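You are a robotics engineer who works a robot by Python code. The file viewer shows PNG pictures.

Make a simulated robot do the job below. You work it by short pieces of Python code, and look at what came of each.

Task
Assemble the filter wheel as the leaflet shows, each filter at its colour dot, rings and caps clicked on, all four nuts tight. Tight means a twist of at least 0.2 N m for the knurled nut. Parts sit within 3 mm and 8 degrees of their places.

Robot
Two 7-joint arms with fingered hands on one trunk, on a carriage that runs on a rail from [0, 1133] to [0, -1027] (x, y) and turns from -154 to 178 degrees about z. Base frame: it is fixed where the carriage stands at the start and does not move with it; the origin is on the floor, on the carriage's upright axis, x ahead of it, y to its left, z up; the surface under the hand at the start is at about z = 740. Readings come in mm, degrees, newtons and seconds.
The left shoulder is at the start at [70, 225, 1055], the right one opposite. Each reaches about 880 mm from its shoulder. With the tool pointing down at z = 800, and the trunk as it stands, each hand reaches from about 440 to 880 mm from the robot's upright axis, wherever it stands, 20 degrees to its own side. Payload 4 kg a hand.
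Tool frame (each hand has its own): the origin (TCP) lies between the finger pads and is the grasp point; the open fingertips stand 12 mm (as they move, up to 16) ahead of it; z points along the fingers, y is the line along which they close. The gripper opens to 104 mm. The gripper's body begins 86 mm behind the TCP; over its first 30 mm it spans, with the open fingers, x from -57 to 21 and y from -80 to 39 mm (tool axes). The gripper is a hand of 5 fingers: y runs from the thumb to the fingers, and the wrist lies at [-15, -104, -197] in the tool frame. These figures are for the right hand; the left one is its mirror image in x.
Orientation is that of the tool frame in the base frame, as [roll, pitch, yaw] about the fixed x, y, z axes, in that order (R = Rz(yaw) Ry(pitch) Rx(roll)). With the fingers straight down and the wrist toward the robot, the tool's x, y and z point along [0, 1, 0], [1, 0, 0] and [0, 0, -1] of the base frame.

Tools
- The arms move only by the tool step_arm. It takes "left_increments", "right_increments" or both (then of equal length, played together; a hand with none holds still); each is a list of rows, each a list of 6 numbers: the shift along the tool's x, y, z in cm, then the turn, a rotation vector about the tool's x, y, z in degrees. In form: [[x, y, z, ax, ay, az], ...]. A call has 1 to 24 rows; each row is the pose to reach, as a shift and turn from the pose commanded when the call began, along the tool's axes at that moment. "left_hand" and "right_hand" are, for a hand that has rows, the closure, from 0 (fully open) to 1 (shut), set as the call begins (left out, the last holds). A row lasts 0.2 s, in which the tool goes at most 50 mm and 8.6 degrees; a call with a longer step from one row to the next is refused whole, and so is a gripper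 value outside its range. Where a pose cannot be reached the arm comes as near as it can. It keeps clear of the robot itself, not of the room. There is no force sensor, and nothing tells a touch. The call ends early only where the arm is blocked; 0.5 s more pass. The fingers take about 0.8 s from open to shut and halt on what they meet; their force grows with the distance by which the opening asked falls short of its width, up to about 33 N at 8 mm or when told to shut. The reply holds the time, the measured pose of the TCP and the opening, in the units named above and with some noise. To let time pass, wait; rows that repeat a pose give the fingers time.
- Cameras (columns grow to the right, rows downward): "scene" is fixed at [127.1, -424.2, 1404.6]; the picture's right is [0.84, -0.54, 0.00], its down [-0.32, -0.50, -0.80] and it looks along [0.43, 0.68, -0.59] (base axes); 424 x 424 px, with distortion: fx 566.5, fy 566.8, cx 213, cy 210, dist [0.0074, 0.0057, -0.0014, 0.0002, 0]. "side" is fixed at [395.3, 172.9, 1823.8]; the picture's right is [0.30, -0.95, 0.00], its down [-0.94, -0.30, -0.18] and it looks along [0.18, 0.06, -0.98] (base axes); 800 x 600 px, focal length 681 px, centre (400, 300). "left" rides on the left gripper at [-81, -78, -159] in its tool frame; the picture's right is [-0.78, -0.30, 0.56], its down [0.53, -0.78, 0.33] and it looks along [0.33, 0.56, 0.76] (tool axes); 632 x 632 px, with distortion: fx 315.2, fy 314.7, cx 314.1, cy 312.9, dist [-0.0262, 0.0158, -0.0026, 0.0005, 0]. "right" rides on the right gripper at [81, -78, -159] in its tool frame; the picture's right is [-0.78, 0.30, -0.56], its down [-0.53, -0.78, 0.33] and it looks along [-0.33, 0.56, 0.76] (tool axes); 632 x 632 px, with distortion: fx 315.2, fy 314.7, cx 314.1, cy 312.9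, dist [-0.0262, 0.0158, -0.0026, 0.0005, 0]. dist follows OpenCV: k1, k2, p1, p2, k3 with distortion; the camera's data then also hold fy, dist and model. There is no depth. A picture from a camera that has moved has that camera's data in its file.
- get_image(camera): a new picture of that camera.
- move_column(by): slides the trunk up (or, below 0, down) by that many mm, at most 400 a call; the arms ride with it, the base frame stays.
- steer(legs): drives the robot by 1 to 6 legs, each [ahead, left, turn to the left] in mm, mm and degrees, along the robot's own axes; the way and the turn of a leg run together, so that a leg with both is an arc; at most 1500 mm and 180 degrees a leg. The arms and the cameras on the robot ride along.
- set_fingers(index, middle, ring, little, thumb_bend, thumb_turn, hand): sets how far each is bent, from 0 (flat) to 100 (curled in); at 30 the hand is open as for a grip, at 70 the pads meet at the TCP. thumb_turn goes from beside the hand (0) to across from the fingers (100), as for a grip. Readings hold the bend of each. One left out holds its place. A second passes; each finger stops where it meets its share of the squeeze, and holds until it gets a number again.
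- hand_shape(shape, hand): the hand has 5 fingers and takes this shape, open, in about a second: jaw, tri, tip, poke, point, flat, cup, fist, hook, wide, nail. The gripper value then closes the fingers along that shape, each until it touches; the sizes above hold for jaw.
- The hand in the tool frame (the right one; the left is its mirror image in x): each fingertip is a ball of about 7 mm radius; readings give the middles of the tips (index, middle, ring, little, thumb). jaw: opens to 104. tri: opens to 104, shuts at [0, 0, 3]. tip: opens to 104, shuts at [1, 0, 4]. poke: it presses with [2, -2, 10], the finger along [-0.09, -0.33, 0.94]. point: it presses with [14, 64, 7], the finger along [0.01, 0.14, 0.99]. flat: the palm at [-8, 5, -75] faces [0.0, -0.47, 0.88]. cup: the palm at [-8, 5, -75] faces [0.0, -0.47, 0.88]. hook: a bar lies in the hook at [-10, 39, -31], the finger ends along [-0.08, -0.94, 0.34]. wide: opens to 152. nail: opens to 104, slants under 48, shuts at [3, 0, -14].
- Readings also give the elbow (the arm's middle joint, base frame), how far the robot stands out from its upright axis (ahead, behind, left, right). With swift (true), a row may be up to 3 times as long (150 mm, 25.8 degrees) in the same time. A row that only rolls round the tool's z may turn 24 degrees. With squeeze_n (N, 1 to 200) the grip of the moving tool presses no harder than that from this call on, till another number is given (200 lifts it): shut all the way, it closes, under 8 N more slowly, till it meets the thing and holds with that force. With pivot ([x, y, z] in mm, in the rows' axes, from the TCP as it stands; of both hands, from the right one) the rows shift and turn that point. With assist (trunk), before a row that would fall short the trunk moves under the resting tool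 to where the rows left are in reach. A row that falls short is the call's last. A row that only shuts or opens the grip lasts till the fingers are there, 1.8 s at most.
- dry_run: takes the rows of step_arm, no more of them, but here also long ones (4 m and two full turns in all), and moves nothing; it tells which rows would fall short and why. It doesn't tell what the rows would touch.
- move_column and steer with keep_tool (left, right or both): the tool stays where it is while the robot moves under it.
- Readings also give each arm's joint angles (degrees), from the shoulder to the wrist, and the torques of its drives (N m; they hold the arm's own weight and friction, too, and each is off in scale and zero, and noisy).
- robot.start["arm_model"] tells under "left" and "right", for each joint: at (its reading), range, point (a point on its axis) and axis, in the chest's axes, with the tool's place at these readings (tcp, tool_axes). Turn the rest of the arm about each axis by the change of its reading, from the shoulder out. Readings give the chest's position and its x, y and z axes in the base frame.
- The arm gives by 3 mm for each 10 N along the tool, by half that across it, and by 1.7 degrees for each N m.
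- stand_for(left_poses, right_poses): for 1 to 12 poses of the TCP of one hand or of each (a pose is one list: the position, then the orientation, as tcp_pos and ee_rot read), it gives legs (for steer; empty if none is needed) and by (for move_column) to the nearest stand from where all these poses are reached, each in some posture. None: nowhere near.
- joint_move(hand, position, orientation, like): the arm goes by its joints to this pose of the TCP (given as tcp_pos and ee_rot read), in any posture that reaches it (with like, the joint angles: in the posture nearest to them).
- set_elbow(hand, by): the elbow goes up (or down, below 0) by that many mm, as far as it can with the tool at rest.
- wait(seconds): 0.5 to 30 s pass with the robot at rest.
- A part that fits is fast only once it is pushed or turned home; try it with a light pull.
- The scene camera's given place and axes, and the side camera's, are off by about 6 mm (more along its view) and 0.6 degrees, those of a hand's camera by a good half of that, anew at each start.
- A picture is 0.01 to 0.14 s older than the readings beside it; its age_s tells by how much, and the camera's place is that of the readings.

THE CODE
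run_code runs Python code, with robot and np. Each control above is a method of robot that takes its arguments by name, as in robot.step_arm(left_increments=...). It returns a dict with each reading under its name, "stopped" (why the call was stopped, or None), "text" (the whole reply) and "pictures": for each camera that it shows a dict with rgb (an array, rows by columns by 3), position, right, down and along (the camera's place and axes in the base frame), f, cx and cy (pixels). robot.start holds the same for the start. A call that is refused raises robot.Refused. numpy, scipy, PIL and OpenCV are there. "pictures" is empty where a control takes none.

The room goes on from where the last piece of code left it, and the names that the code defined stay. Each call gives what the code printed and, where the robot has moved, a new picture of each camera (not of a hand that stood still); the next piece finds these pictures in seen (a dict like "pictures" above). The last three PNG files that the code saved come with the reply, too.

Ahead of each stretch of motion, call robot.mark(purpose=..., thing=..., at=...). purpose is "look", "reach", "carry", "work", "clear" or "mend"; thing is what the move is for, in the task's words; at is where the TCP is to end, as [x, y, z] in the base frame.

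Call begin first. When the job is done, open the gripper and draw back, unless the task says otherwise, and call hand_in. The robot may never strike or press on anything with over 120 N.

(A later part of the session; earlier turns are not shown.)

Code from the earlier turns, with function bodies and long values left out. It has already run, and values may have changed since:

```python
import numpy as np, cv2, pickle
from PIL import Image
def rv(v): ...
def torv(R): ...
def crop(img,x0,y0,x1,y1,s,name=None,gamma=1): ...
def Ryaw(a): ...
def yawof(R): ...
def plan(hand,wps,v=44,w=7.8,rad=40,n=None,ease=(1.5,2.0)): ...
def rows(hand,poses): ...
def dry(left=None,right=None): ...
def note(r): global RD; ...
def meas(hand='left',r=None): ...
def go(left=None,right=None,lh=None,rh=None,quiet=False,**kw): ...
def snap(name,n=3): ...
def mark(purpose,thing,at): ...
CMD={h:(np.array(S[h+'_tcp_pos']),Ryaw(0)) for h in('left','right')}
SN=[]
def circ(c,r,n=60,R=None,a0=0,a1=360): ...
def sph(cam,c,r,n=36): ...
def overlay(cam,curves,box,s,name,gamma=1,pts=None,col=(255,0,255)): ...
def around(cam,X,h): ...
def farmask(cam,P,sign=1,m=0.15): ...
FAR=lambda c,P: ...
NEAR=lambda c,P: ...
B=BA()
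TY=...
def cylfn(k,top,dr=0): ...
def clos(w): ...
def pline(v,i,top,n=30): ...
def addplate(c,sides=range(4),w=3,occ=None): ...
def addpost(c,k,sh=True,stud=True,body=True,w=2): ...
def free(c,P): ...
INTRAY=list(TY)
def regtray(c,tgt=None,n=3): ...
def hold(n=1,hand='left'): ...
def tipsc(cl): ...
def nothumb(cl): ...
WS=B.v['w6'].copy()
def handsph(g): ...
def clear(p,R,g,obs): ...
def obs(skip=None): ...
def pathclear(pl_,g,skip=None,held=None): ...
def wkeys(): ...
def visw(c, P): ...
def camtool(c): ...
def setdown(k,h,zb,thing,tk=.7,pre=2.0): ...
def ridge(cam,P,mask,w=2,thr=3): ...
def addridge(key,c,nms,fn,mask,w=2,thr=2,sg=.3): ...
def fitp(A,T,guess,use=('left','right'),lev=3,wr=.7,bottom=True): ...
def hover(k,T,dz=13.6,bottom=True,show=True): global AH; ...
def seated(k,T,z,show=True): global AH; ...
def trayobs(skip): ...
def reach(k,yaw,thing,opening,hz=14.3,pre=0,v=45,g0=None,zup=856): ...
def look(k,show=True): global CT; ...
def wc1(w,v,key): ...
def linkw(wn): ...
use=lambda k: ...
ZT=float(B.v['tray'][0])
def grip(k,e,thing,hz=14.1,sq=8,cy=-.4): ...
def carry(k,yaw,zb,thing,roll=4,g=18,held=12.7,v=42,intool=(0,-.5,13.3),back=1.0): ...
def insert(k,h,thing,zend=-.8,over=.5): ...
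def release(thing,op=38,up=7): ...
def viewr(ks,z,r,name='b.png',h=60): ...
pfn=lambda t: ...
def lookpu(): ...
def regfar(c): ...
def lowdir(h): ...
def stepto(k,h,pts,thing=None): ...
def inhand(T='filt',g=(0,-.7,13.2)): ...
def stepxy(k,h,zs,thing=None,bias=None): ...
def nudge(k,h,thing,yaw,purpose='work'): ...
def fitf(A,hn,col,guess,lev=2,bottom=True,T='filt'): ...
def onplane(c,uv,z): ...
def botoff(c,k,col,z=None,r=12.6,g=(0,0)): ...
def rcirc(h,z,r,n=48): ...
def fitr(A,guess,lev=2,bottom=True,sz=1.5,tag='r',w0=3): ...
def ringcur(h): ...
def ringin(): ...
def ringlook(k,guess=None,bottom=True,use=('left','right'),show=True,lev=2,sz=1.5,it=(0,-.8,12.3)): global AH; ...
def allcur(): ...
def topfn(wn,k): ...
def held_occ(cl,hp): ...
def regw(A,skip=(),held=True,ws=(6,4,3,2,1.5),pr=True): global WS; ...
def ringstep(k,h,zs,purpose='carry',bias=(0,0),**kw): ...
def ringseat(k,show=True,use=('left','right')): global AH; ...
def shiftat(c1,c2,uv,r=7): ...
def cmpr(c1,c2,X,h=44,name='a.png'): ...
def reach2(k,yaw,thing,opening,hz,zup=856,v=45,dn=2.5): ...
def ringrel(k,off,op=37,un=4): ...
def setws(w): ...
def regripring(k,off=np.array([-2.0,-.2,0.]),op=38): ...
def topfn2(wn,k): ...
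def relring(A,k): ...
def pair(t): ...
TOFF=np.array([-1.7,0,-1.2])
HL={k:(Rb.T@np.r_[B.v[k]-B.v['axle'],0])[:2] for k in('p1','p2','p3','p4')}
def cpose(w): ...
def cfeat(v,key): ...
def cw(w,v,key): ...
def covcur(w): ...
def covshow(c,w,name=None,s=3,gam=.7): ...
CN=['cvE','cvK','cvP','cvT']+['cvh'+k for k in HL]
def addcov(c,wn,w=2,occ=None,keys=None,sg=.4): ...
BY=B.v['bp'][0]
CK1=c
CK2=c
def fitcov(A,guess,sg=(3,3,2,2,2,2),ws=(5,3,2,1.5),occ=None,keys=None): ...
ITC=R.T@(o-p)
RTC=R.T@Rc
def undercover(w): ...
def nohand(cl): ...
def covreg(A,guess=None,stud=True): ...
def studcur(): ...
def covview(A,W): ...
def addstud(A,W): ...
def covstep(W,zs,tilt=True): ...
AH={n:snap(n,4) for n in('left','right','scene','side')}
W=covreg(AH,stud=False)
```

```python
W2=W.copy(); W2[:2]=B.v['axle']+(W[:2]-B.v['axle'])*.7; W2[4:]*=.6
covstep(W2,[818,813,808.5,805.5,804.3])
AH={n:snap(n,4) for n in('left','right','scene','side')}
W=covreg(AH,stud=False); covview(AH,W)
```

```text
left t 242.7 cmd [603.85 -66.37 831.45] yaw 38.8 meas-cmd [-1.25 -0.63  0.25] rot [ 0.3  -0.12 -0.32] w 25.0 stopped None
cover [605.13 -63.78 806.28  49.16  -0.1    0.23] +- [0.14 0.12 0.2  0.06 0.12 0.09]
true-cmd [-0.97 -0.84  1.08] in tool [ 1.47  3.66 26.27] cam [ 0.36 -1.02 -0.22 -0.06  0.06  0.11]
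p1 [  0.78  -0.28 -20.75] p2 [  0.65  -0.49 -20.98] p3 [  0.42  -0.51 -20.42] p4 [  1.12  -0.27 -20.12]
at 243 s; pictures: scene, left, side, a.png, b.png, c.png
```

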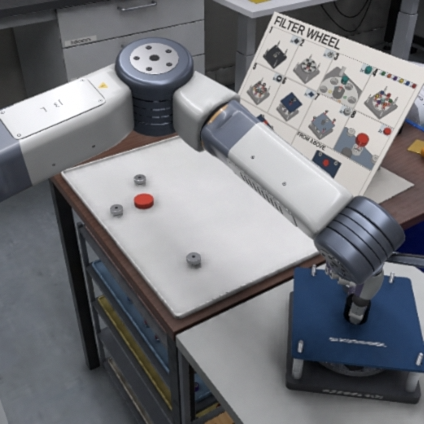

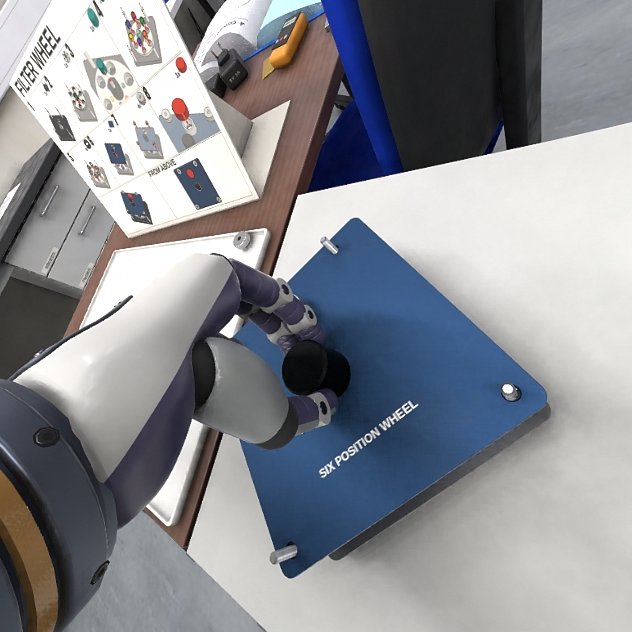

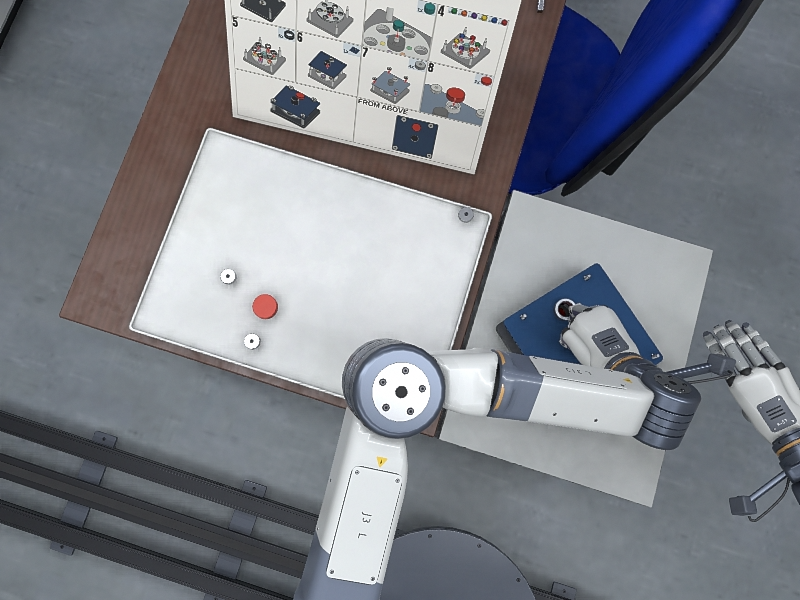

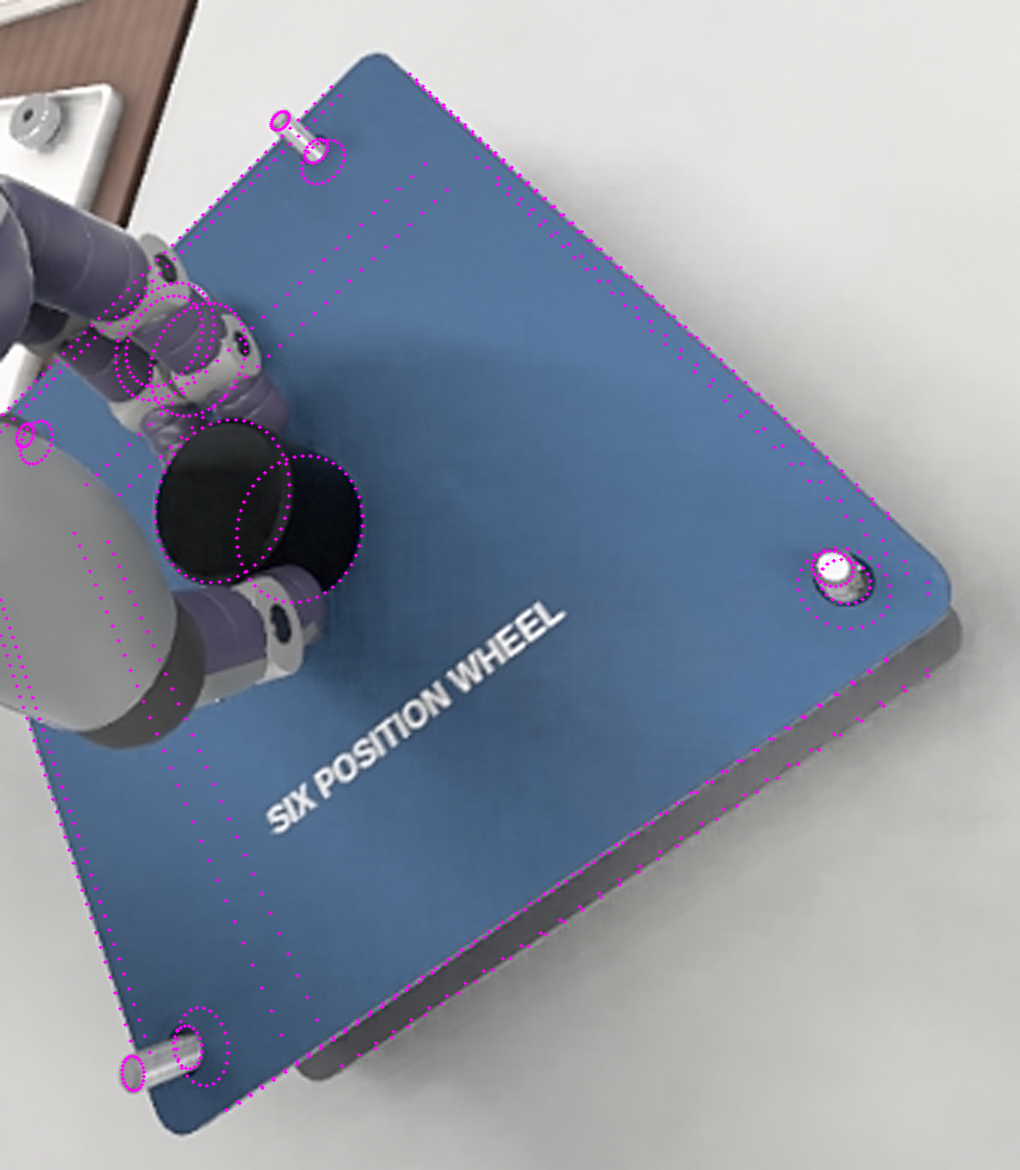

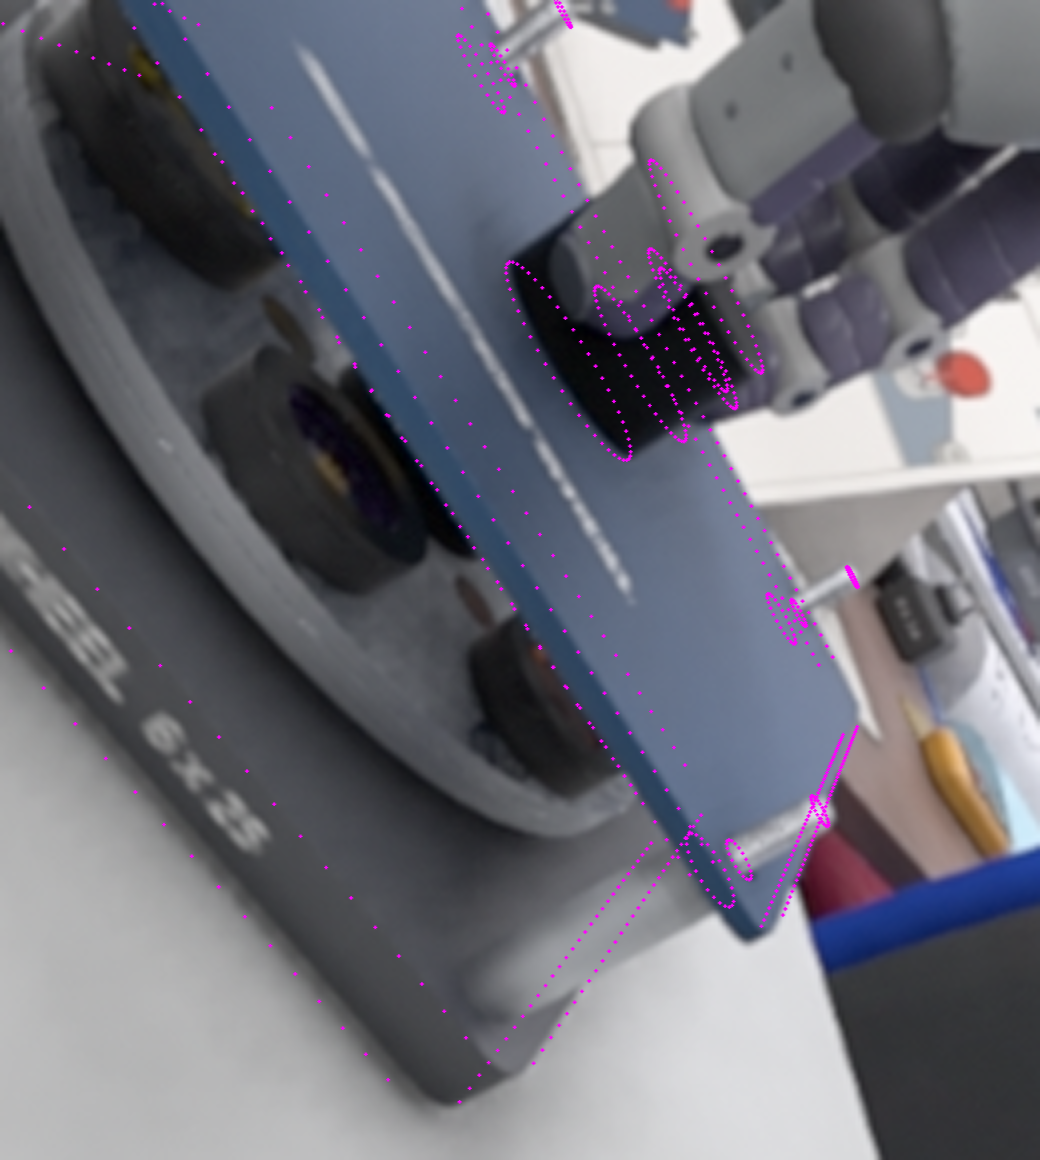

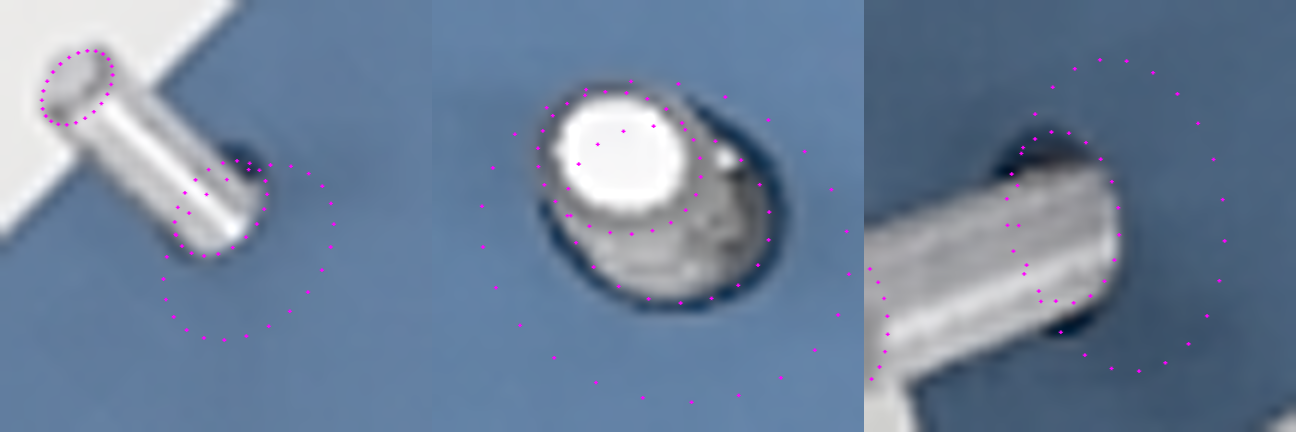

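```python
print(RD['text'][-1500:])
for k in ['p1','p2','p3','p4']:
    for sg in(1,-1):
        P=[(np.r_[CMD['left'][0][:2],880],CMD['left'][1]),(np.r_[B.v[k],880],Ryaw(0)),(np.r_[B.v[k],830],Ryaw(0))]+[(np.r_[B.v[k],826],Ryaw(sg*a)) for a in range(15,181,15)]
        t=robot.dry_run(left_increments=rows('left',P))['text']; print(k,sg,t.split('\n')[0][:230])
```

```text
time_s: 242.7
left_tcp_pos: [602.6, -67.0, 831.7]
left_ee_rot: [179.3, 0.4, 128.5]
left_gripper_width: 25.0
left_shape: tri
left_bend: [61.0, 61.0, 100.0, 100.0, 59.0, 100.0]
left_fingertips: [[-9.2, 19.5, 4.4], [8.8, 19.7, 3.8], [26.1, -4.6, -64.3], [37.3, -6.6, -70.1], [-0.3, -22.5, 3.0]]
left_joint angles: [99.3, 15.5, -106.6, 90.2, 66.5, -95.1, 121.6]
left_joint torques: [20.33, 0.68, 7.54, -2.21, -1.06, -0.37, 0.05]
left_elbow: [437.1, 182.9, 1105.5]
right_tcp_pos: [635.4, -281.3, 815.4]
right_ee_rot: [152.7, 24.6, 136.4]
right_gripper_width: 103.8
right_shape: jaw
right_bend: [30.0, 30.0, 30.0, 30.0, 30.0, 97.0]
right_fingertips: [[5.6, 57.4, 3.2], [-10.9, 58.8, 4.0], [-28.2, 59.0, -0.4], [-42.3, 57.2, -19.4], [0.4, -58.5, 1.6]]
right_joint angles: [85.0, 50.4, -103.2, 97.0, -128.4, 8.0, -172.4]
right_joint torques: [15.92, 0.6, 8.28, 0.84, 0.01, -0.84, 0.16]
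right_elbow: [232.1, -572.4, 1030.6]
left joints allow a turn about the tool's z of: [250.0, -80.0]
trunk travel left (down, up): [-551.0, 389.0]
robot x, y, heading: [-0.1, -55.9, -8.0]
stands out: [714.0, 319.0, 1414.0, 1196.0]
chest position: [1.3, -57.3, 1053.6]
chest axes: [[0.9905, -0.1374, -0.0004], [0.1374, 0.9905, -0.0001], [0.0004, 0.0, 1.0]]
p1 1 left hand would fall short: row 13, 14, 15 (row 13: joint 3, 7 at its end (1 is at the shoulder); short by 1.0 mm and 13.0 degrees; another posture of the arm reaches the last pose; with assist the robot looks for a place from whi
p1 -1 left hand would fall short: row 13, 14, 15 (row 13: joint 3, 7 at its end (1 is at the shoulder); short by 1.0 mm and 73.0 degrees; another posture of the arm reaches the last pose; with assist the robot looks for a place from whi
p2 1 left hand would fall short: row 10, 11, 12, 13, 14, 15 (row 10: the arm is stretched; short by 2.0 mm and 12.0 degrees; no clear posture reaches the last pose from here; with assist the robot looks for a place from which the rows 
p2 -1 left hand would fall short: row 11, 12, 13, 14, 15 (row 11: the arm is stretched; short by 1.0 mm and 6.0 degrees; no clear posture reaches the last pose from here; with assist the robot looks for a place from which the rows are i
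p3 1 left hand would fall short: row 10, 11, 12, 13, 14, 15 (row 10: the arm would meet the robot's body; short by 0.0 mm and 18.0 degrees; no clear posture reaches the last pose from here; it does with the tool turned by [0.0, -30.0, 
p3 -1 left hand would fall short: row 13, 14, 15 (row 13: the arm would meet the robot's body; short by 0.0 mm and 122.0 degrees; no clear posture reaches the last pose from here; it does with the tool turned by [0.0, -30.0, 0.0] degree
p4 1 left hand would fall short: row 11, 12, 13, 14, 15 (row 11: joint 3, 7 at its end (1 is at the shoulder); short by 1.0 mm and 5.0 degrees; another posture of the arm reaches the last pose; with assist the robot looks for a place f
p4 -1 left hand would fall short: row 13, 14, 15 (row 13: joint 3, 7 at its end (1 is at the shoulder); short by 2.0 mm and 96.0 degrees; another posture of the arm reaches the last pose; with assist the robot looks for a place from whi
at 243 s; pictures: scene, side
```

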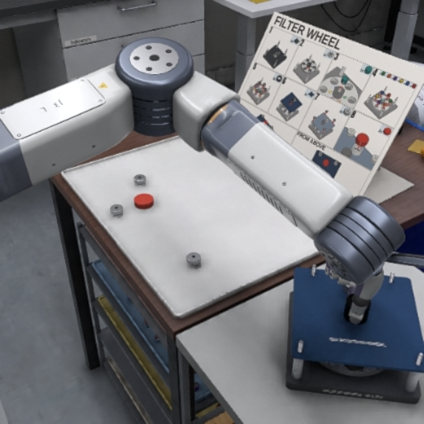

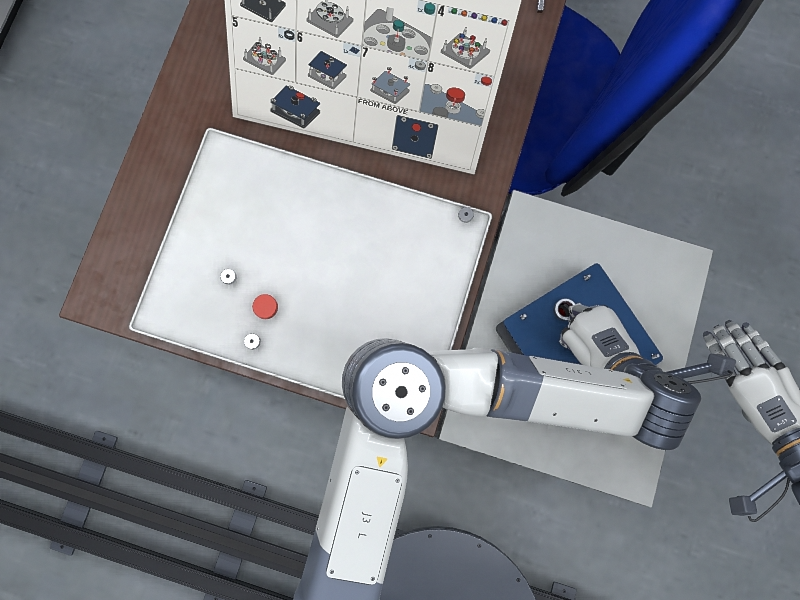

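```python
ims=[]
for i,k in((51,'nD'),(165,'nB'),(165,'nA'),(144,'nA')):
    c=B.setc(SN[i]); ims.append(cv2.resize(overlay(c,[],around(c,np.r_[B.v[k],ZT+7],38),8,None,.8),(500,500)))
Image.fromarray(np.hstack(ims)).save('a.png')
c=AH['left']; crop(c.rgb,40,0,260,230,5,'b.png',1);
```

```text
at 243 s; pictures: a.png, b.png
```

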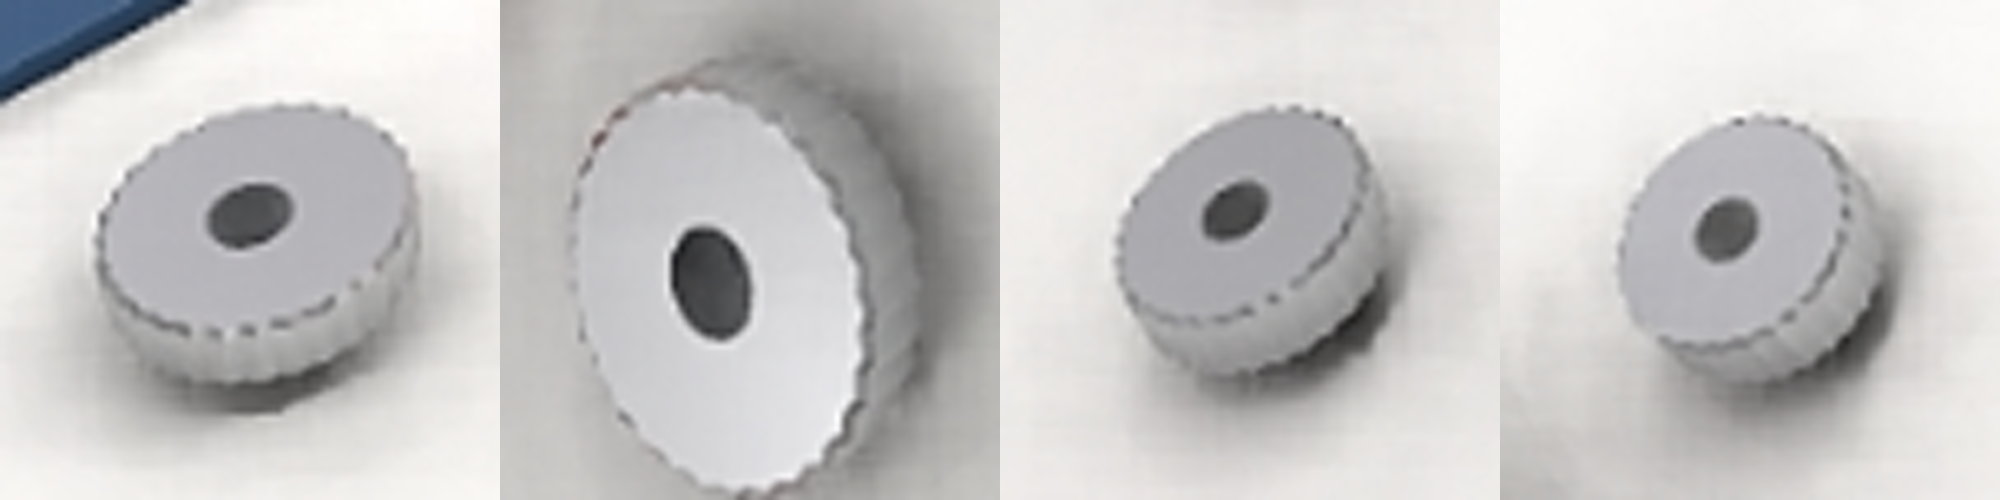

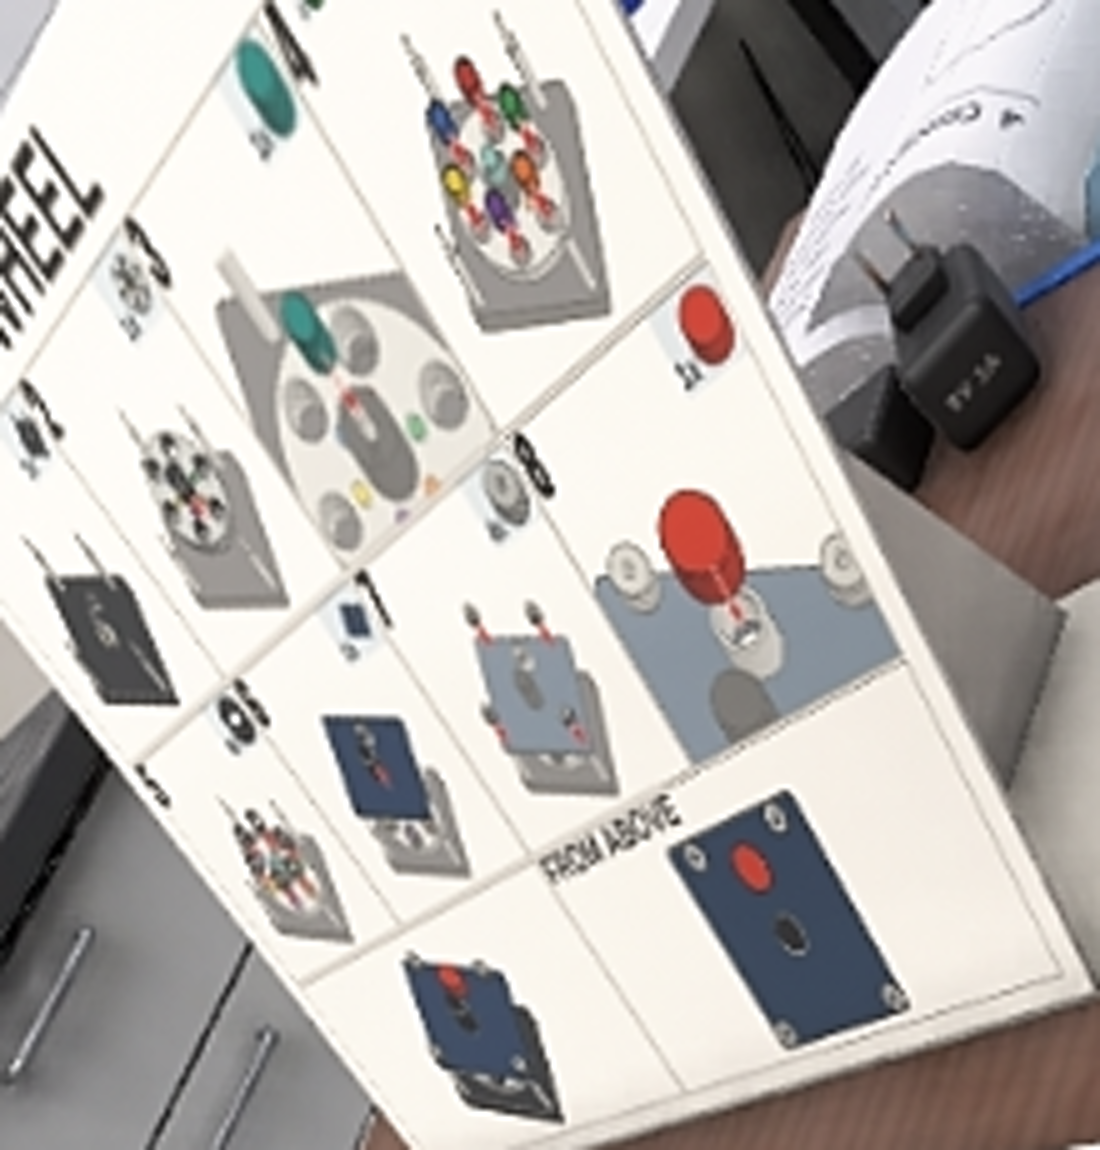

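```python
B.par('nutG',[11.7,13.6,3.15,6.5,7.5],[.5,1,.5,1.5,1.5])   # head r, top z, hole r, head bottom z, neck r
def nfeat(v,key):
    g=v['nutG']; return {'t':circ([0,0,g[1]],g[0],48),'h':circ([0,0,g[1]],g[2],20),'b':circ([0,0,g[3]],g[0],48),'n':circ([0,0,0],g[4],32)}[key]
views=[(51,'nD'),(49,'nD'),(165,'nB'),(165,'nA'),(144,'nA'),(129,'nB'),(129,'nD'),(200,'nA'),(120,'nA'),(CK2.id,'nD'),(CK1.id,'nD'),(165,'nD'),(208,'nD')]
for w in(2.5,1.5,1.5):
    for i,k in views:
        c=SN[i]; f=lambda key,k=k:(lambda v:nfeat(v,key)+np.r_[v[k],ZT])
        B.edge('N'+k+'h',c,[k,'nutG'],f('h'),w=w,thr=10,pol=1,sg=.3)
        B.edge('N'+k+'t',c,[k,'nutG'],f('t'),mask=lambda c,P:FAR(c,P)&free(c,P),w=w,thr=5,sg=.6)
        B.edge('N'+k+'b',c,[k,'nutG'],f('b'),mask=lambda c,P:farmask(c,P,-1,.4)&free(c,P),w=w,thr=5,sg=.7)
    B.solve(3,free=['nutG','nA','nB','nD'],keys=lambda k:k[1][0]=='N')
B.show(['nutG','nA','nB','nD','nC'])
ims=[]
for i,k in((51,'nD'),(165,'nB'),(165,'nA'),(200,'nA')):
    c=B.setc(SN[i]); ims.append(cv2.resize(overlay(c,[nfeat(B.v,q)+np.r_[B.v[k],ZT] for q in 'thbn'],around(c,np.r_[B.v[k],ZT+7],38),8,None,.8),(500,500)))
Image.fromarray(np.hstack(ims)).save('a.png')
```

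```text
nutG [11.59 13.88  3.43  4.91  7.5 ] +- [0.03 0.04 0.01 0.09 1.5 ]
nA [506.85 217.91] +- [0.04 0.04]
nB [456.06 422.01] +- [0.04 0.04]
nD [543.27 494.01] +- [0.02 0.02]
nC [758.43 159.42] +- [0.05 0.05]
at 243 s; pictures: a.png
```

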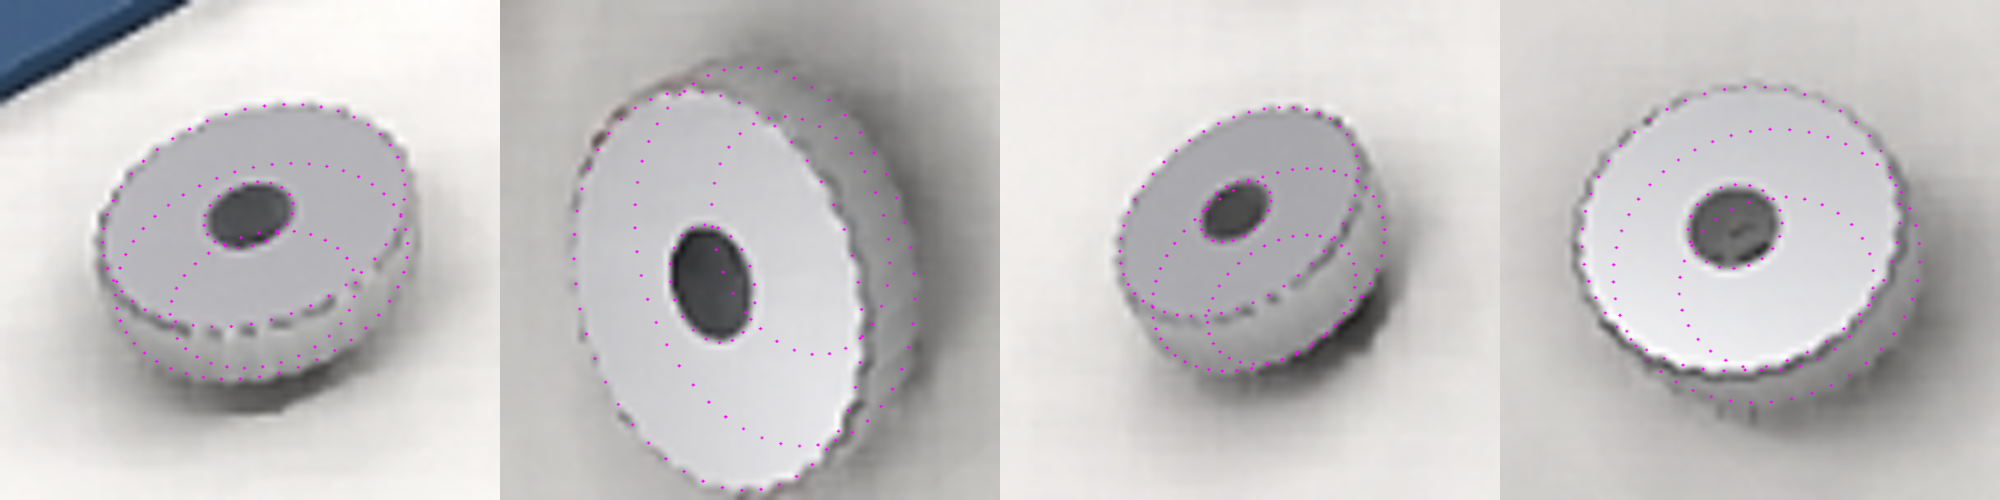

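```python
B.v['nut'][:]=[11.6,13.88]
CW=W.copy(); CW[2]=805.9; CW[4:]=0
def covobs():
    o,Rw=cpose(CW); K=o+Rw@[B.v['cvK'][0],0,0]; P_=o+Rw@[52.2,0,0]
    return [('knob',K[:2],16.6,o[2]+34.4),('port',P_[:2],15.6,o[2]+18.1)]+[(k+'s',B.v[k],3,827) for k in HL]+[(k+'n',B.v[k],12,z) for k,z in NUTZ.items()]
NUTZ={}
def nutlook(k,show=True):
    global CT
    c=CT=snap('left',4); ks=regtray(c)
    for w in(3,1.5):
        for q in ks:
            if TY[q]=='nut':
                B.edge('N'+q+'h',c,[q,'nutG'],lambda v,q=q:nfeat(v,'h')+np.r_[v[q],ZT],mask=free,w=w,thr=10,pol=1,sg=.3)
                B.edge('N'+q+'b',c,[q,'nutG'],lambda v,q=q:nfeat(v,'b')+np.r_[v[q],ZT],mask=lambda c,P:farmask(c,P,-1,.4)&free(c,P),w=1.5,thr=5,sg=.8)
        B.solve(3,free=['c%d'%c.id],keys=lambda q:q[0]==c.id)
    p,R=camtool(c); e=R.T@(np.r_[B.v[k],ZT]-p); print(ks,'true-cmd',p-CMD['left'][0],'meas-cmd',meas()[0]-CMD['left'][0],'sd',B.sd['c%d'%c.id][:3],'part in tool',e); B.setc(c)
    if show: overlay(c,[nfeat(B.v,q)+np.r_[B.v[k],ZT] for q in 'thb']+[sph(c,t,7) for t in tipsc(c)[[0,1,4]]],(250,290,390,450),5,'a.png',.8)
    return e
def reachnut(k,yaw,op=36,hz=14.0,zup=880,thing='knurled nut',pre=1,v=46):
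    p0,R0=CMD['left']; y0=yawof(R0); tgt=np.r_[B.v[k],ZT+hz]-TOFF+Ryaw(yaw)@[0,.6,0]
    print('tray clearance',clear(tgt+TOFF,Ryaw(yaw),op/2+8,trayobs(k)+[('x',np.array([0,0]),1,0)]))
    f=np.clip((90-p0[1])/(tgt[1]-p0[1]),.3,.8); mid=p0+(tgt-p0)*f; mid[2]=zup-8
    w=[(np.r_[p0[:2],zup+2],Ryaw(y0+(yaw-y0)*.06)),(mid,Ryaw(y0+(yaw-y0)*max(f,.5))),(np.r_[tgt[:2],820],Ryaw(yaw)),(tgt,Ryaw(yaw))]
    pl_=hold(pre)+plan('left',w,v=v,rad=[25,50,32],ease=(2,3.5))
    if len(pl_)>24: pl_=hold(pre)+plan('left',w,v=49,w=8.5,rad=[25,50,32],ease=(1.5,2.5))
    assert len(pl_)<=24,len(pl_)
    t=dry(pl_); print(len(pl_),t[:200] if 'short' in t else '',min(clear(p+(b[0]-p)*s,R_,op/2+8,covobs()) for (p,R_),b in zip(pl_[2:],pl_[3:]) for s in(0,.33,.66))); assert 'short' not in t
    mark('reach',thing,tgt); go(pl_,lh=clos(op))
TOFF=np.array([-1.5,0,-.9])
reachnut('nA',70,37); e=nutlook('nA')
```

```text
tray clearance (np.float64(58.0), 'rim')
13  (np.float64(23.5), 'knob')
left t 246.6 cmd [508.55 218.47 759.43] yaw 70.0 meas-cmd [-0.75  1.73 -0.03] rot [-0.13 -0.06 -0.  ] w 36.7 stopped None
['redcap', 'nA', 'nB', 'nD'] true-cmd [-0.12  0.84 -0.2 ] meas-cmd [-0.75  1.73 -0.03] sd [0.24 0.32 0.41] part in tool [ 0.92 -1.95 14.7 ]
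at 247 s; pictures: scene, left, side, a.png
```

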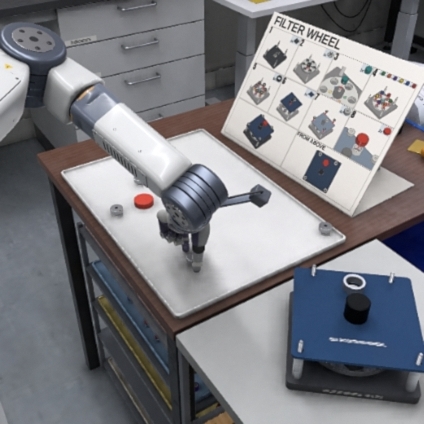

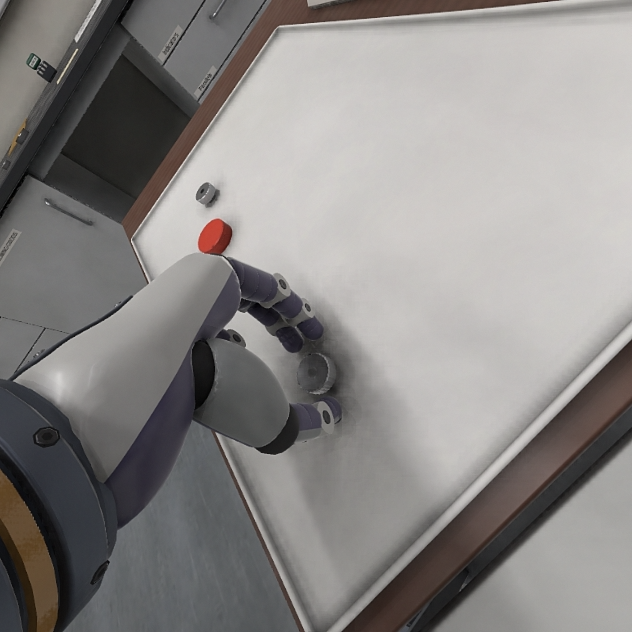

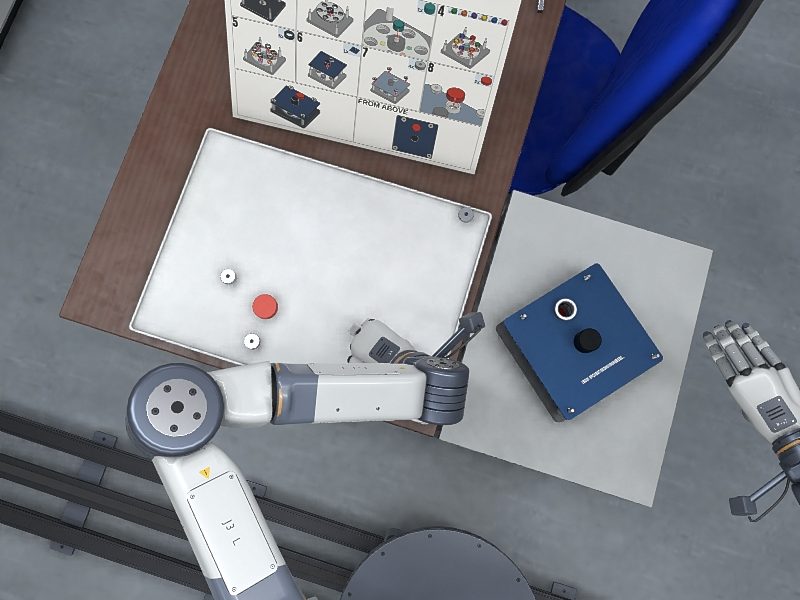

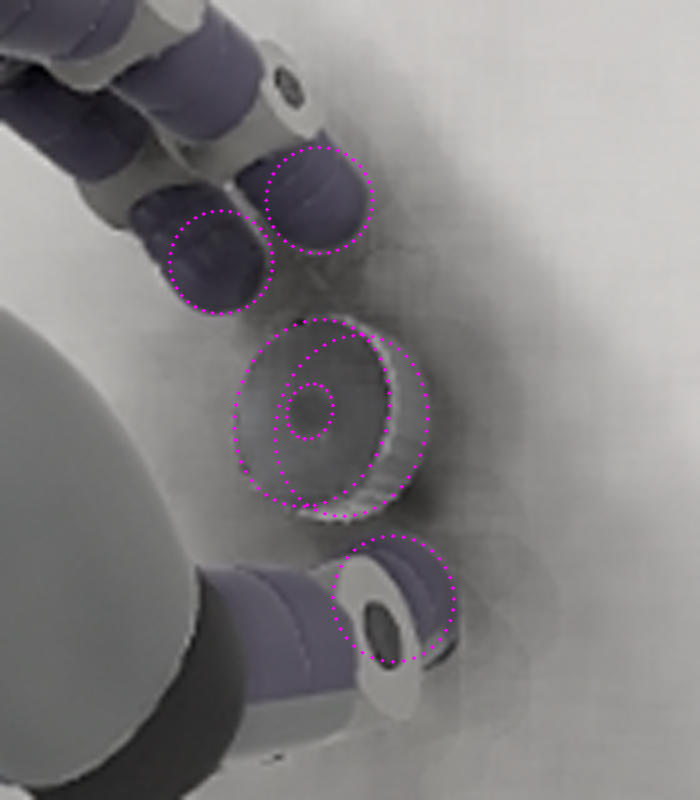

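```python
AS={n:snap(n,5) for n in('side','scene','right')}
def gripnut(k,e,hz=13.7,sq=12,cy=-.7):
    p0,R0=CMD['left']; d=R0@(e-np.array([0,cy,hz])); print('corr',d); assert np.abs(d).max()<5
    mark('reach','knurled nut',p0+d)
    if np.linalg.norm(d[:2])>2.2 or abs(d[2])>1.6: go([(p0+d,R0)],quiet=True); go(hold(1),lh=1,squeeze_n=sq)
    else: go([(p0+d,R0)]*2,lh=1,squeeze_n=sq)
    print(RD['left_fingertips'][:2],RD['left_fingertips'][4]); INTRAY.remove(k)
    c=snap('left',4); regtray(c); p,R=camtool(c); print('height over tray %.2f'%(p[2]-ZT),'old place in tool',R.T@(np.r_[B.v[k],ZT]-p)); return c
def ncur(h,keys='thb'): return [nfeat(B.v,q)@rv([h[3],h[4],0]).T+h[:3] for q in keys]
def fitn(A,guess,sz=1.,lev=1.5,w0=2.5,sxy=3,hole=True):
    hn='hn%d_'%list(A.values())[0].id; B.par(hn,guess,[sxy,sxy,sz,lev,lev]); ids=[c.id for c in A.values()]; m=nothumb(A['left'])
    for q in [q for q in B.F if q[1].startswith(hn)]: B.F.pop(q)
    f=lambda key:(lambda v:nfeat(v,key)@rv([v[hn][3],v[hn][4],0]).T+v[hn][:3])
    for it in range(4):
        w=w0 if it<2 else 1.5
        for n,c in A.items():
            sg=.4 if n=='left' else .7
            B.edge(hn+'t',c,[hn],f('t'),mask=lambda c,P:FAR(c,P)&m(c,P),w=w,thr=4,sg=sg*1.3)
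            B.edge(hn+'b',c,[hn],f('b'),mask=lambda c,P:farmask(c,P,-1,.3)&m(c,P),w=w,thr=4,sg=sg*1.5)
            B.edge(hn+'n',c,[hn],f('t'),mask=lambda c,P:farmask(c,P,-1,.3)&m(c,P),w=min(w,1.5),thr=4,sg=sg*2.5)
            if n=='left' and hole: B.edge(hn+'h',c,[hn],f('h'),w=min(w,2),thr=2,pol=1,sg=.4)
        B.solve(3,free=[hn],keys=lambda k:k[0] in ids and k[1].startswith(hn))
    return B.v[hn].copy(),B.sd[hn]
c=gripnut('nA',e); p,R=camtool(c)
h,sd=fitn({'left':c},np.r_[p+R@[0,-.7,min(p[2]-ZT,14)-.5],0,0],sz=.4); it=R.T@(h[:3]-p); print('in hand',it,h[3:])
overlay(B.setc(c),ncur(h)+[sph(c,t,7) for t in tipsc(c)[[0,1,4]]],(270,320,360,430),8,'a.png',.7);
```

```text
corr [-1.3  -0.86 -1.  ]
left t 248.2 cmd [507.26 217.61 758.43] yaw 70.0 meas-cmd [-0.66  0.59 -0.03] rot [-0.03 -0.09  0.2 ] w 15.2 stopped None
[[-9.1, 12.4, 3.9], [8.0, 13.8, 4.1]] [1.2, -18.5, 3.6]
height over tray 13.81 old place in tool [-0.78 -0.   13.81]
in hand [-0.39 -1.83 13.27] [-0.48 -0.25]
at 248 s; pictures: scene, left, side, a.png
```

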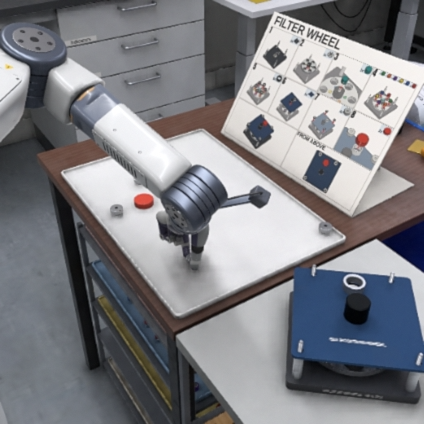

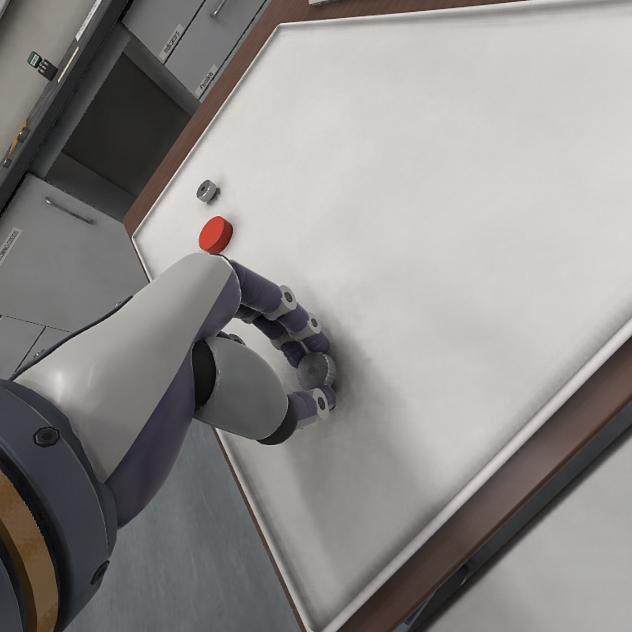

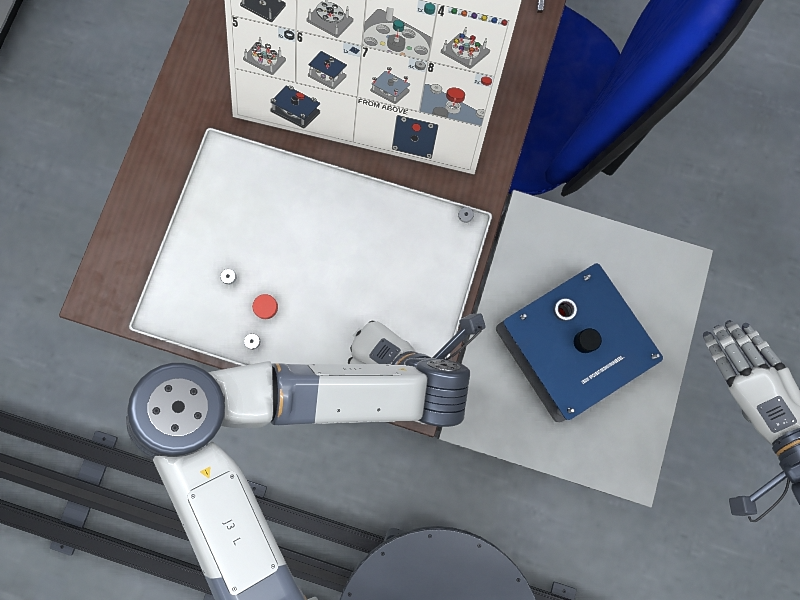

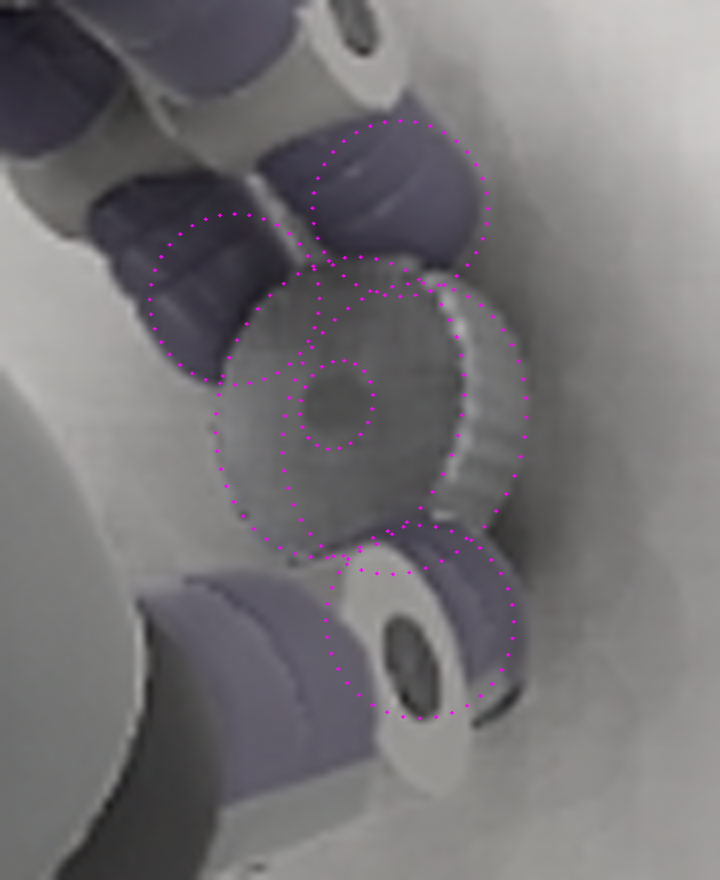

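```python
def carrynut(k,yaw,it,zb=831.,zup=874,off=(-1.,-.5,0),v=42):
    p0,R0=CMD['left']; y0=yawof(R0); R1=Ryaw(yaw); tgt=np.r_[B.v[k],zb]-R1@np.array(it)-np.array(off)
    f=np.clip((p0[1]-95)/(p0[1]-tgt[1]),.2,.75); mid=p0+(tgt-p0)*f; mid[2]=zup-4
    w=[(np.r_[p0[:2],812],Ryaw(y0+(yaw-y0)*.04)),(mid,Ryaw(y0+(yaw-y0)*f)),(np.r_[tgt[:2],zup+2],Ryaw(yaw-(yaw-y0)*.03)),(tgt,R1)]
    pl_=plan('left',w,v=v,rad=[32,50,22],ease=(2,3))
    if len(pl_)>24: pl_=plan('left',w,v=49,w=8.5,rad=[32,50,22],ease=(1.5,2.5))
    t=dry(pl_); cl=min(clear(p+(b[0]-p)*s,R_,17,[o for o in covobs() if o[0]!=k+'s']) for (p,R_),b in zip(pl_,pl_[1:]) for s in(0,.33,.66))
    print(len(pl_),cl,t[:200] if 'short' in t else ''); assert 'short' not in t and len(pl_)<=24 and cl[0]>6
    mark('carry','knurled nut',tgt); go(pl_)
# cover at rest, from the fixed cameras and the right hand's
for q in [q for q in B.F if q[1].startswith('cvr')]: B.F.pop(q)
B.par('cvr',CW,[.5,.5,.3,.2,.05,.05]); c=AS['right']; B.par('c%d'%c.id,np.zeros(6),[1.3,1.3,1.3,.1,.1,.1])
for w in(3,2,1.5):
    addplate(c,[2,3],w); addpost(c,'p3',sh=False,stud=False,w=min(w,3)); addcov(c,'cvr',w,keys=['e2t','e3t','kb'],sg=.7)
    for n in('side','scene'): addcov(AS[n],'cvr',1.5,keys=['e0t','e1t','e2t','e3t','pt','kt'],sg=.5)
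    for q in [q for q in B.F if q[1].startswith('cvre') and q[1].endswith('t2')]: B.F.pop(q)
    B.solve(3,free=['cvr','c%d'%c.id],keys=lambda k:k[0] in [q.id for q in AS.values()])
B.show(['cvr']); CW=B.v['cvr'].copy()
carrynut('p3',82,it)
AH={n:snap(n,4) for n in('left','right')}
```

```text
cvr [605.33 -63.79 806.    49.12  -0.01   0.07] +- [0.12 0.1  0.15 0.1  0.05 0.05]
14 (np.float64(22.3), 'knob') 
left t 251.6 cmd [ 613.08 -168.15  844.27] yaw 82.0 meas-cmd [-2.58 -2.65  0.63] rot [ 0.1  -0.01 -0.1 ] w 14.8 stopped None
at 252 s; pictures: scene, left, side
```

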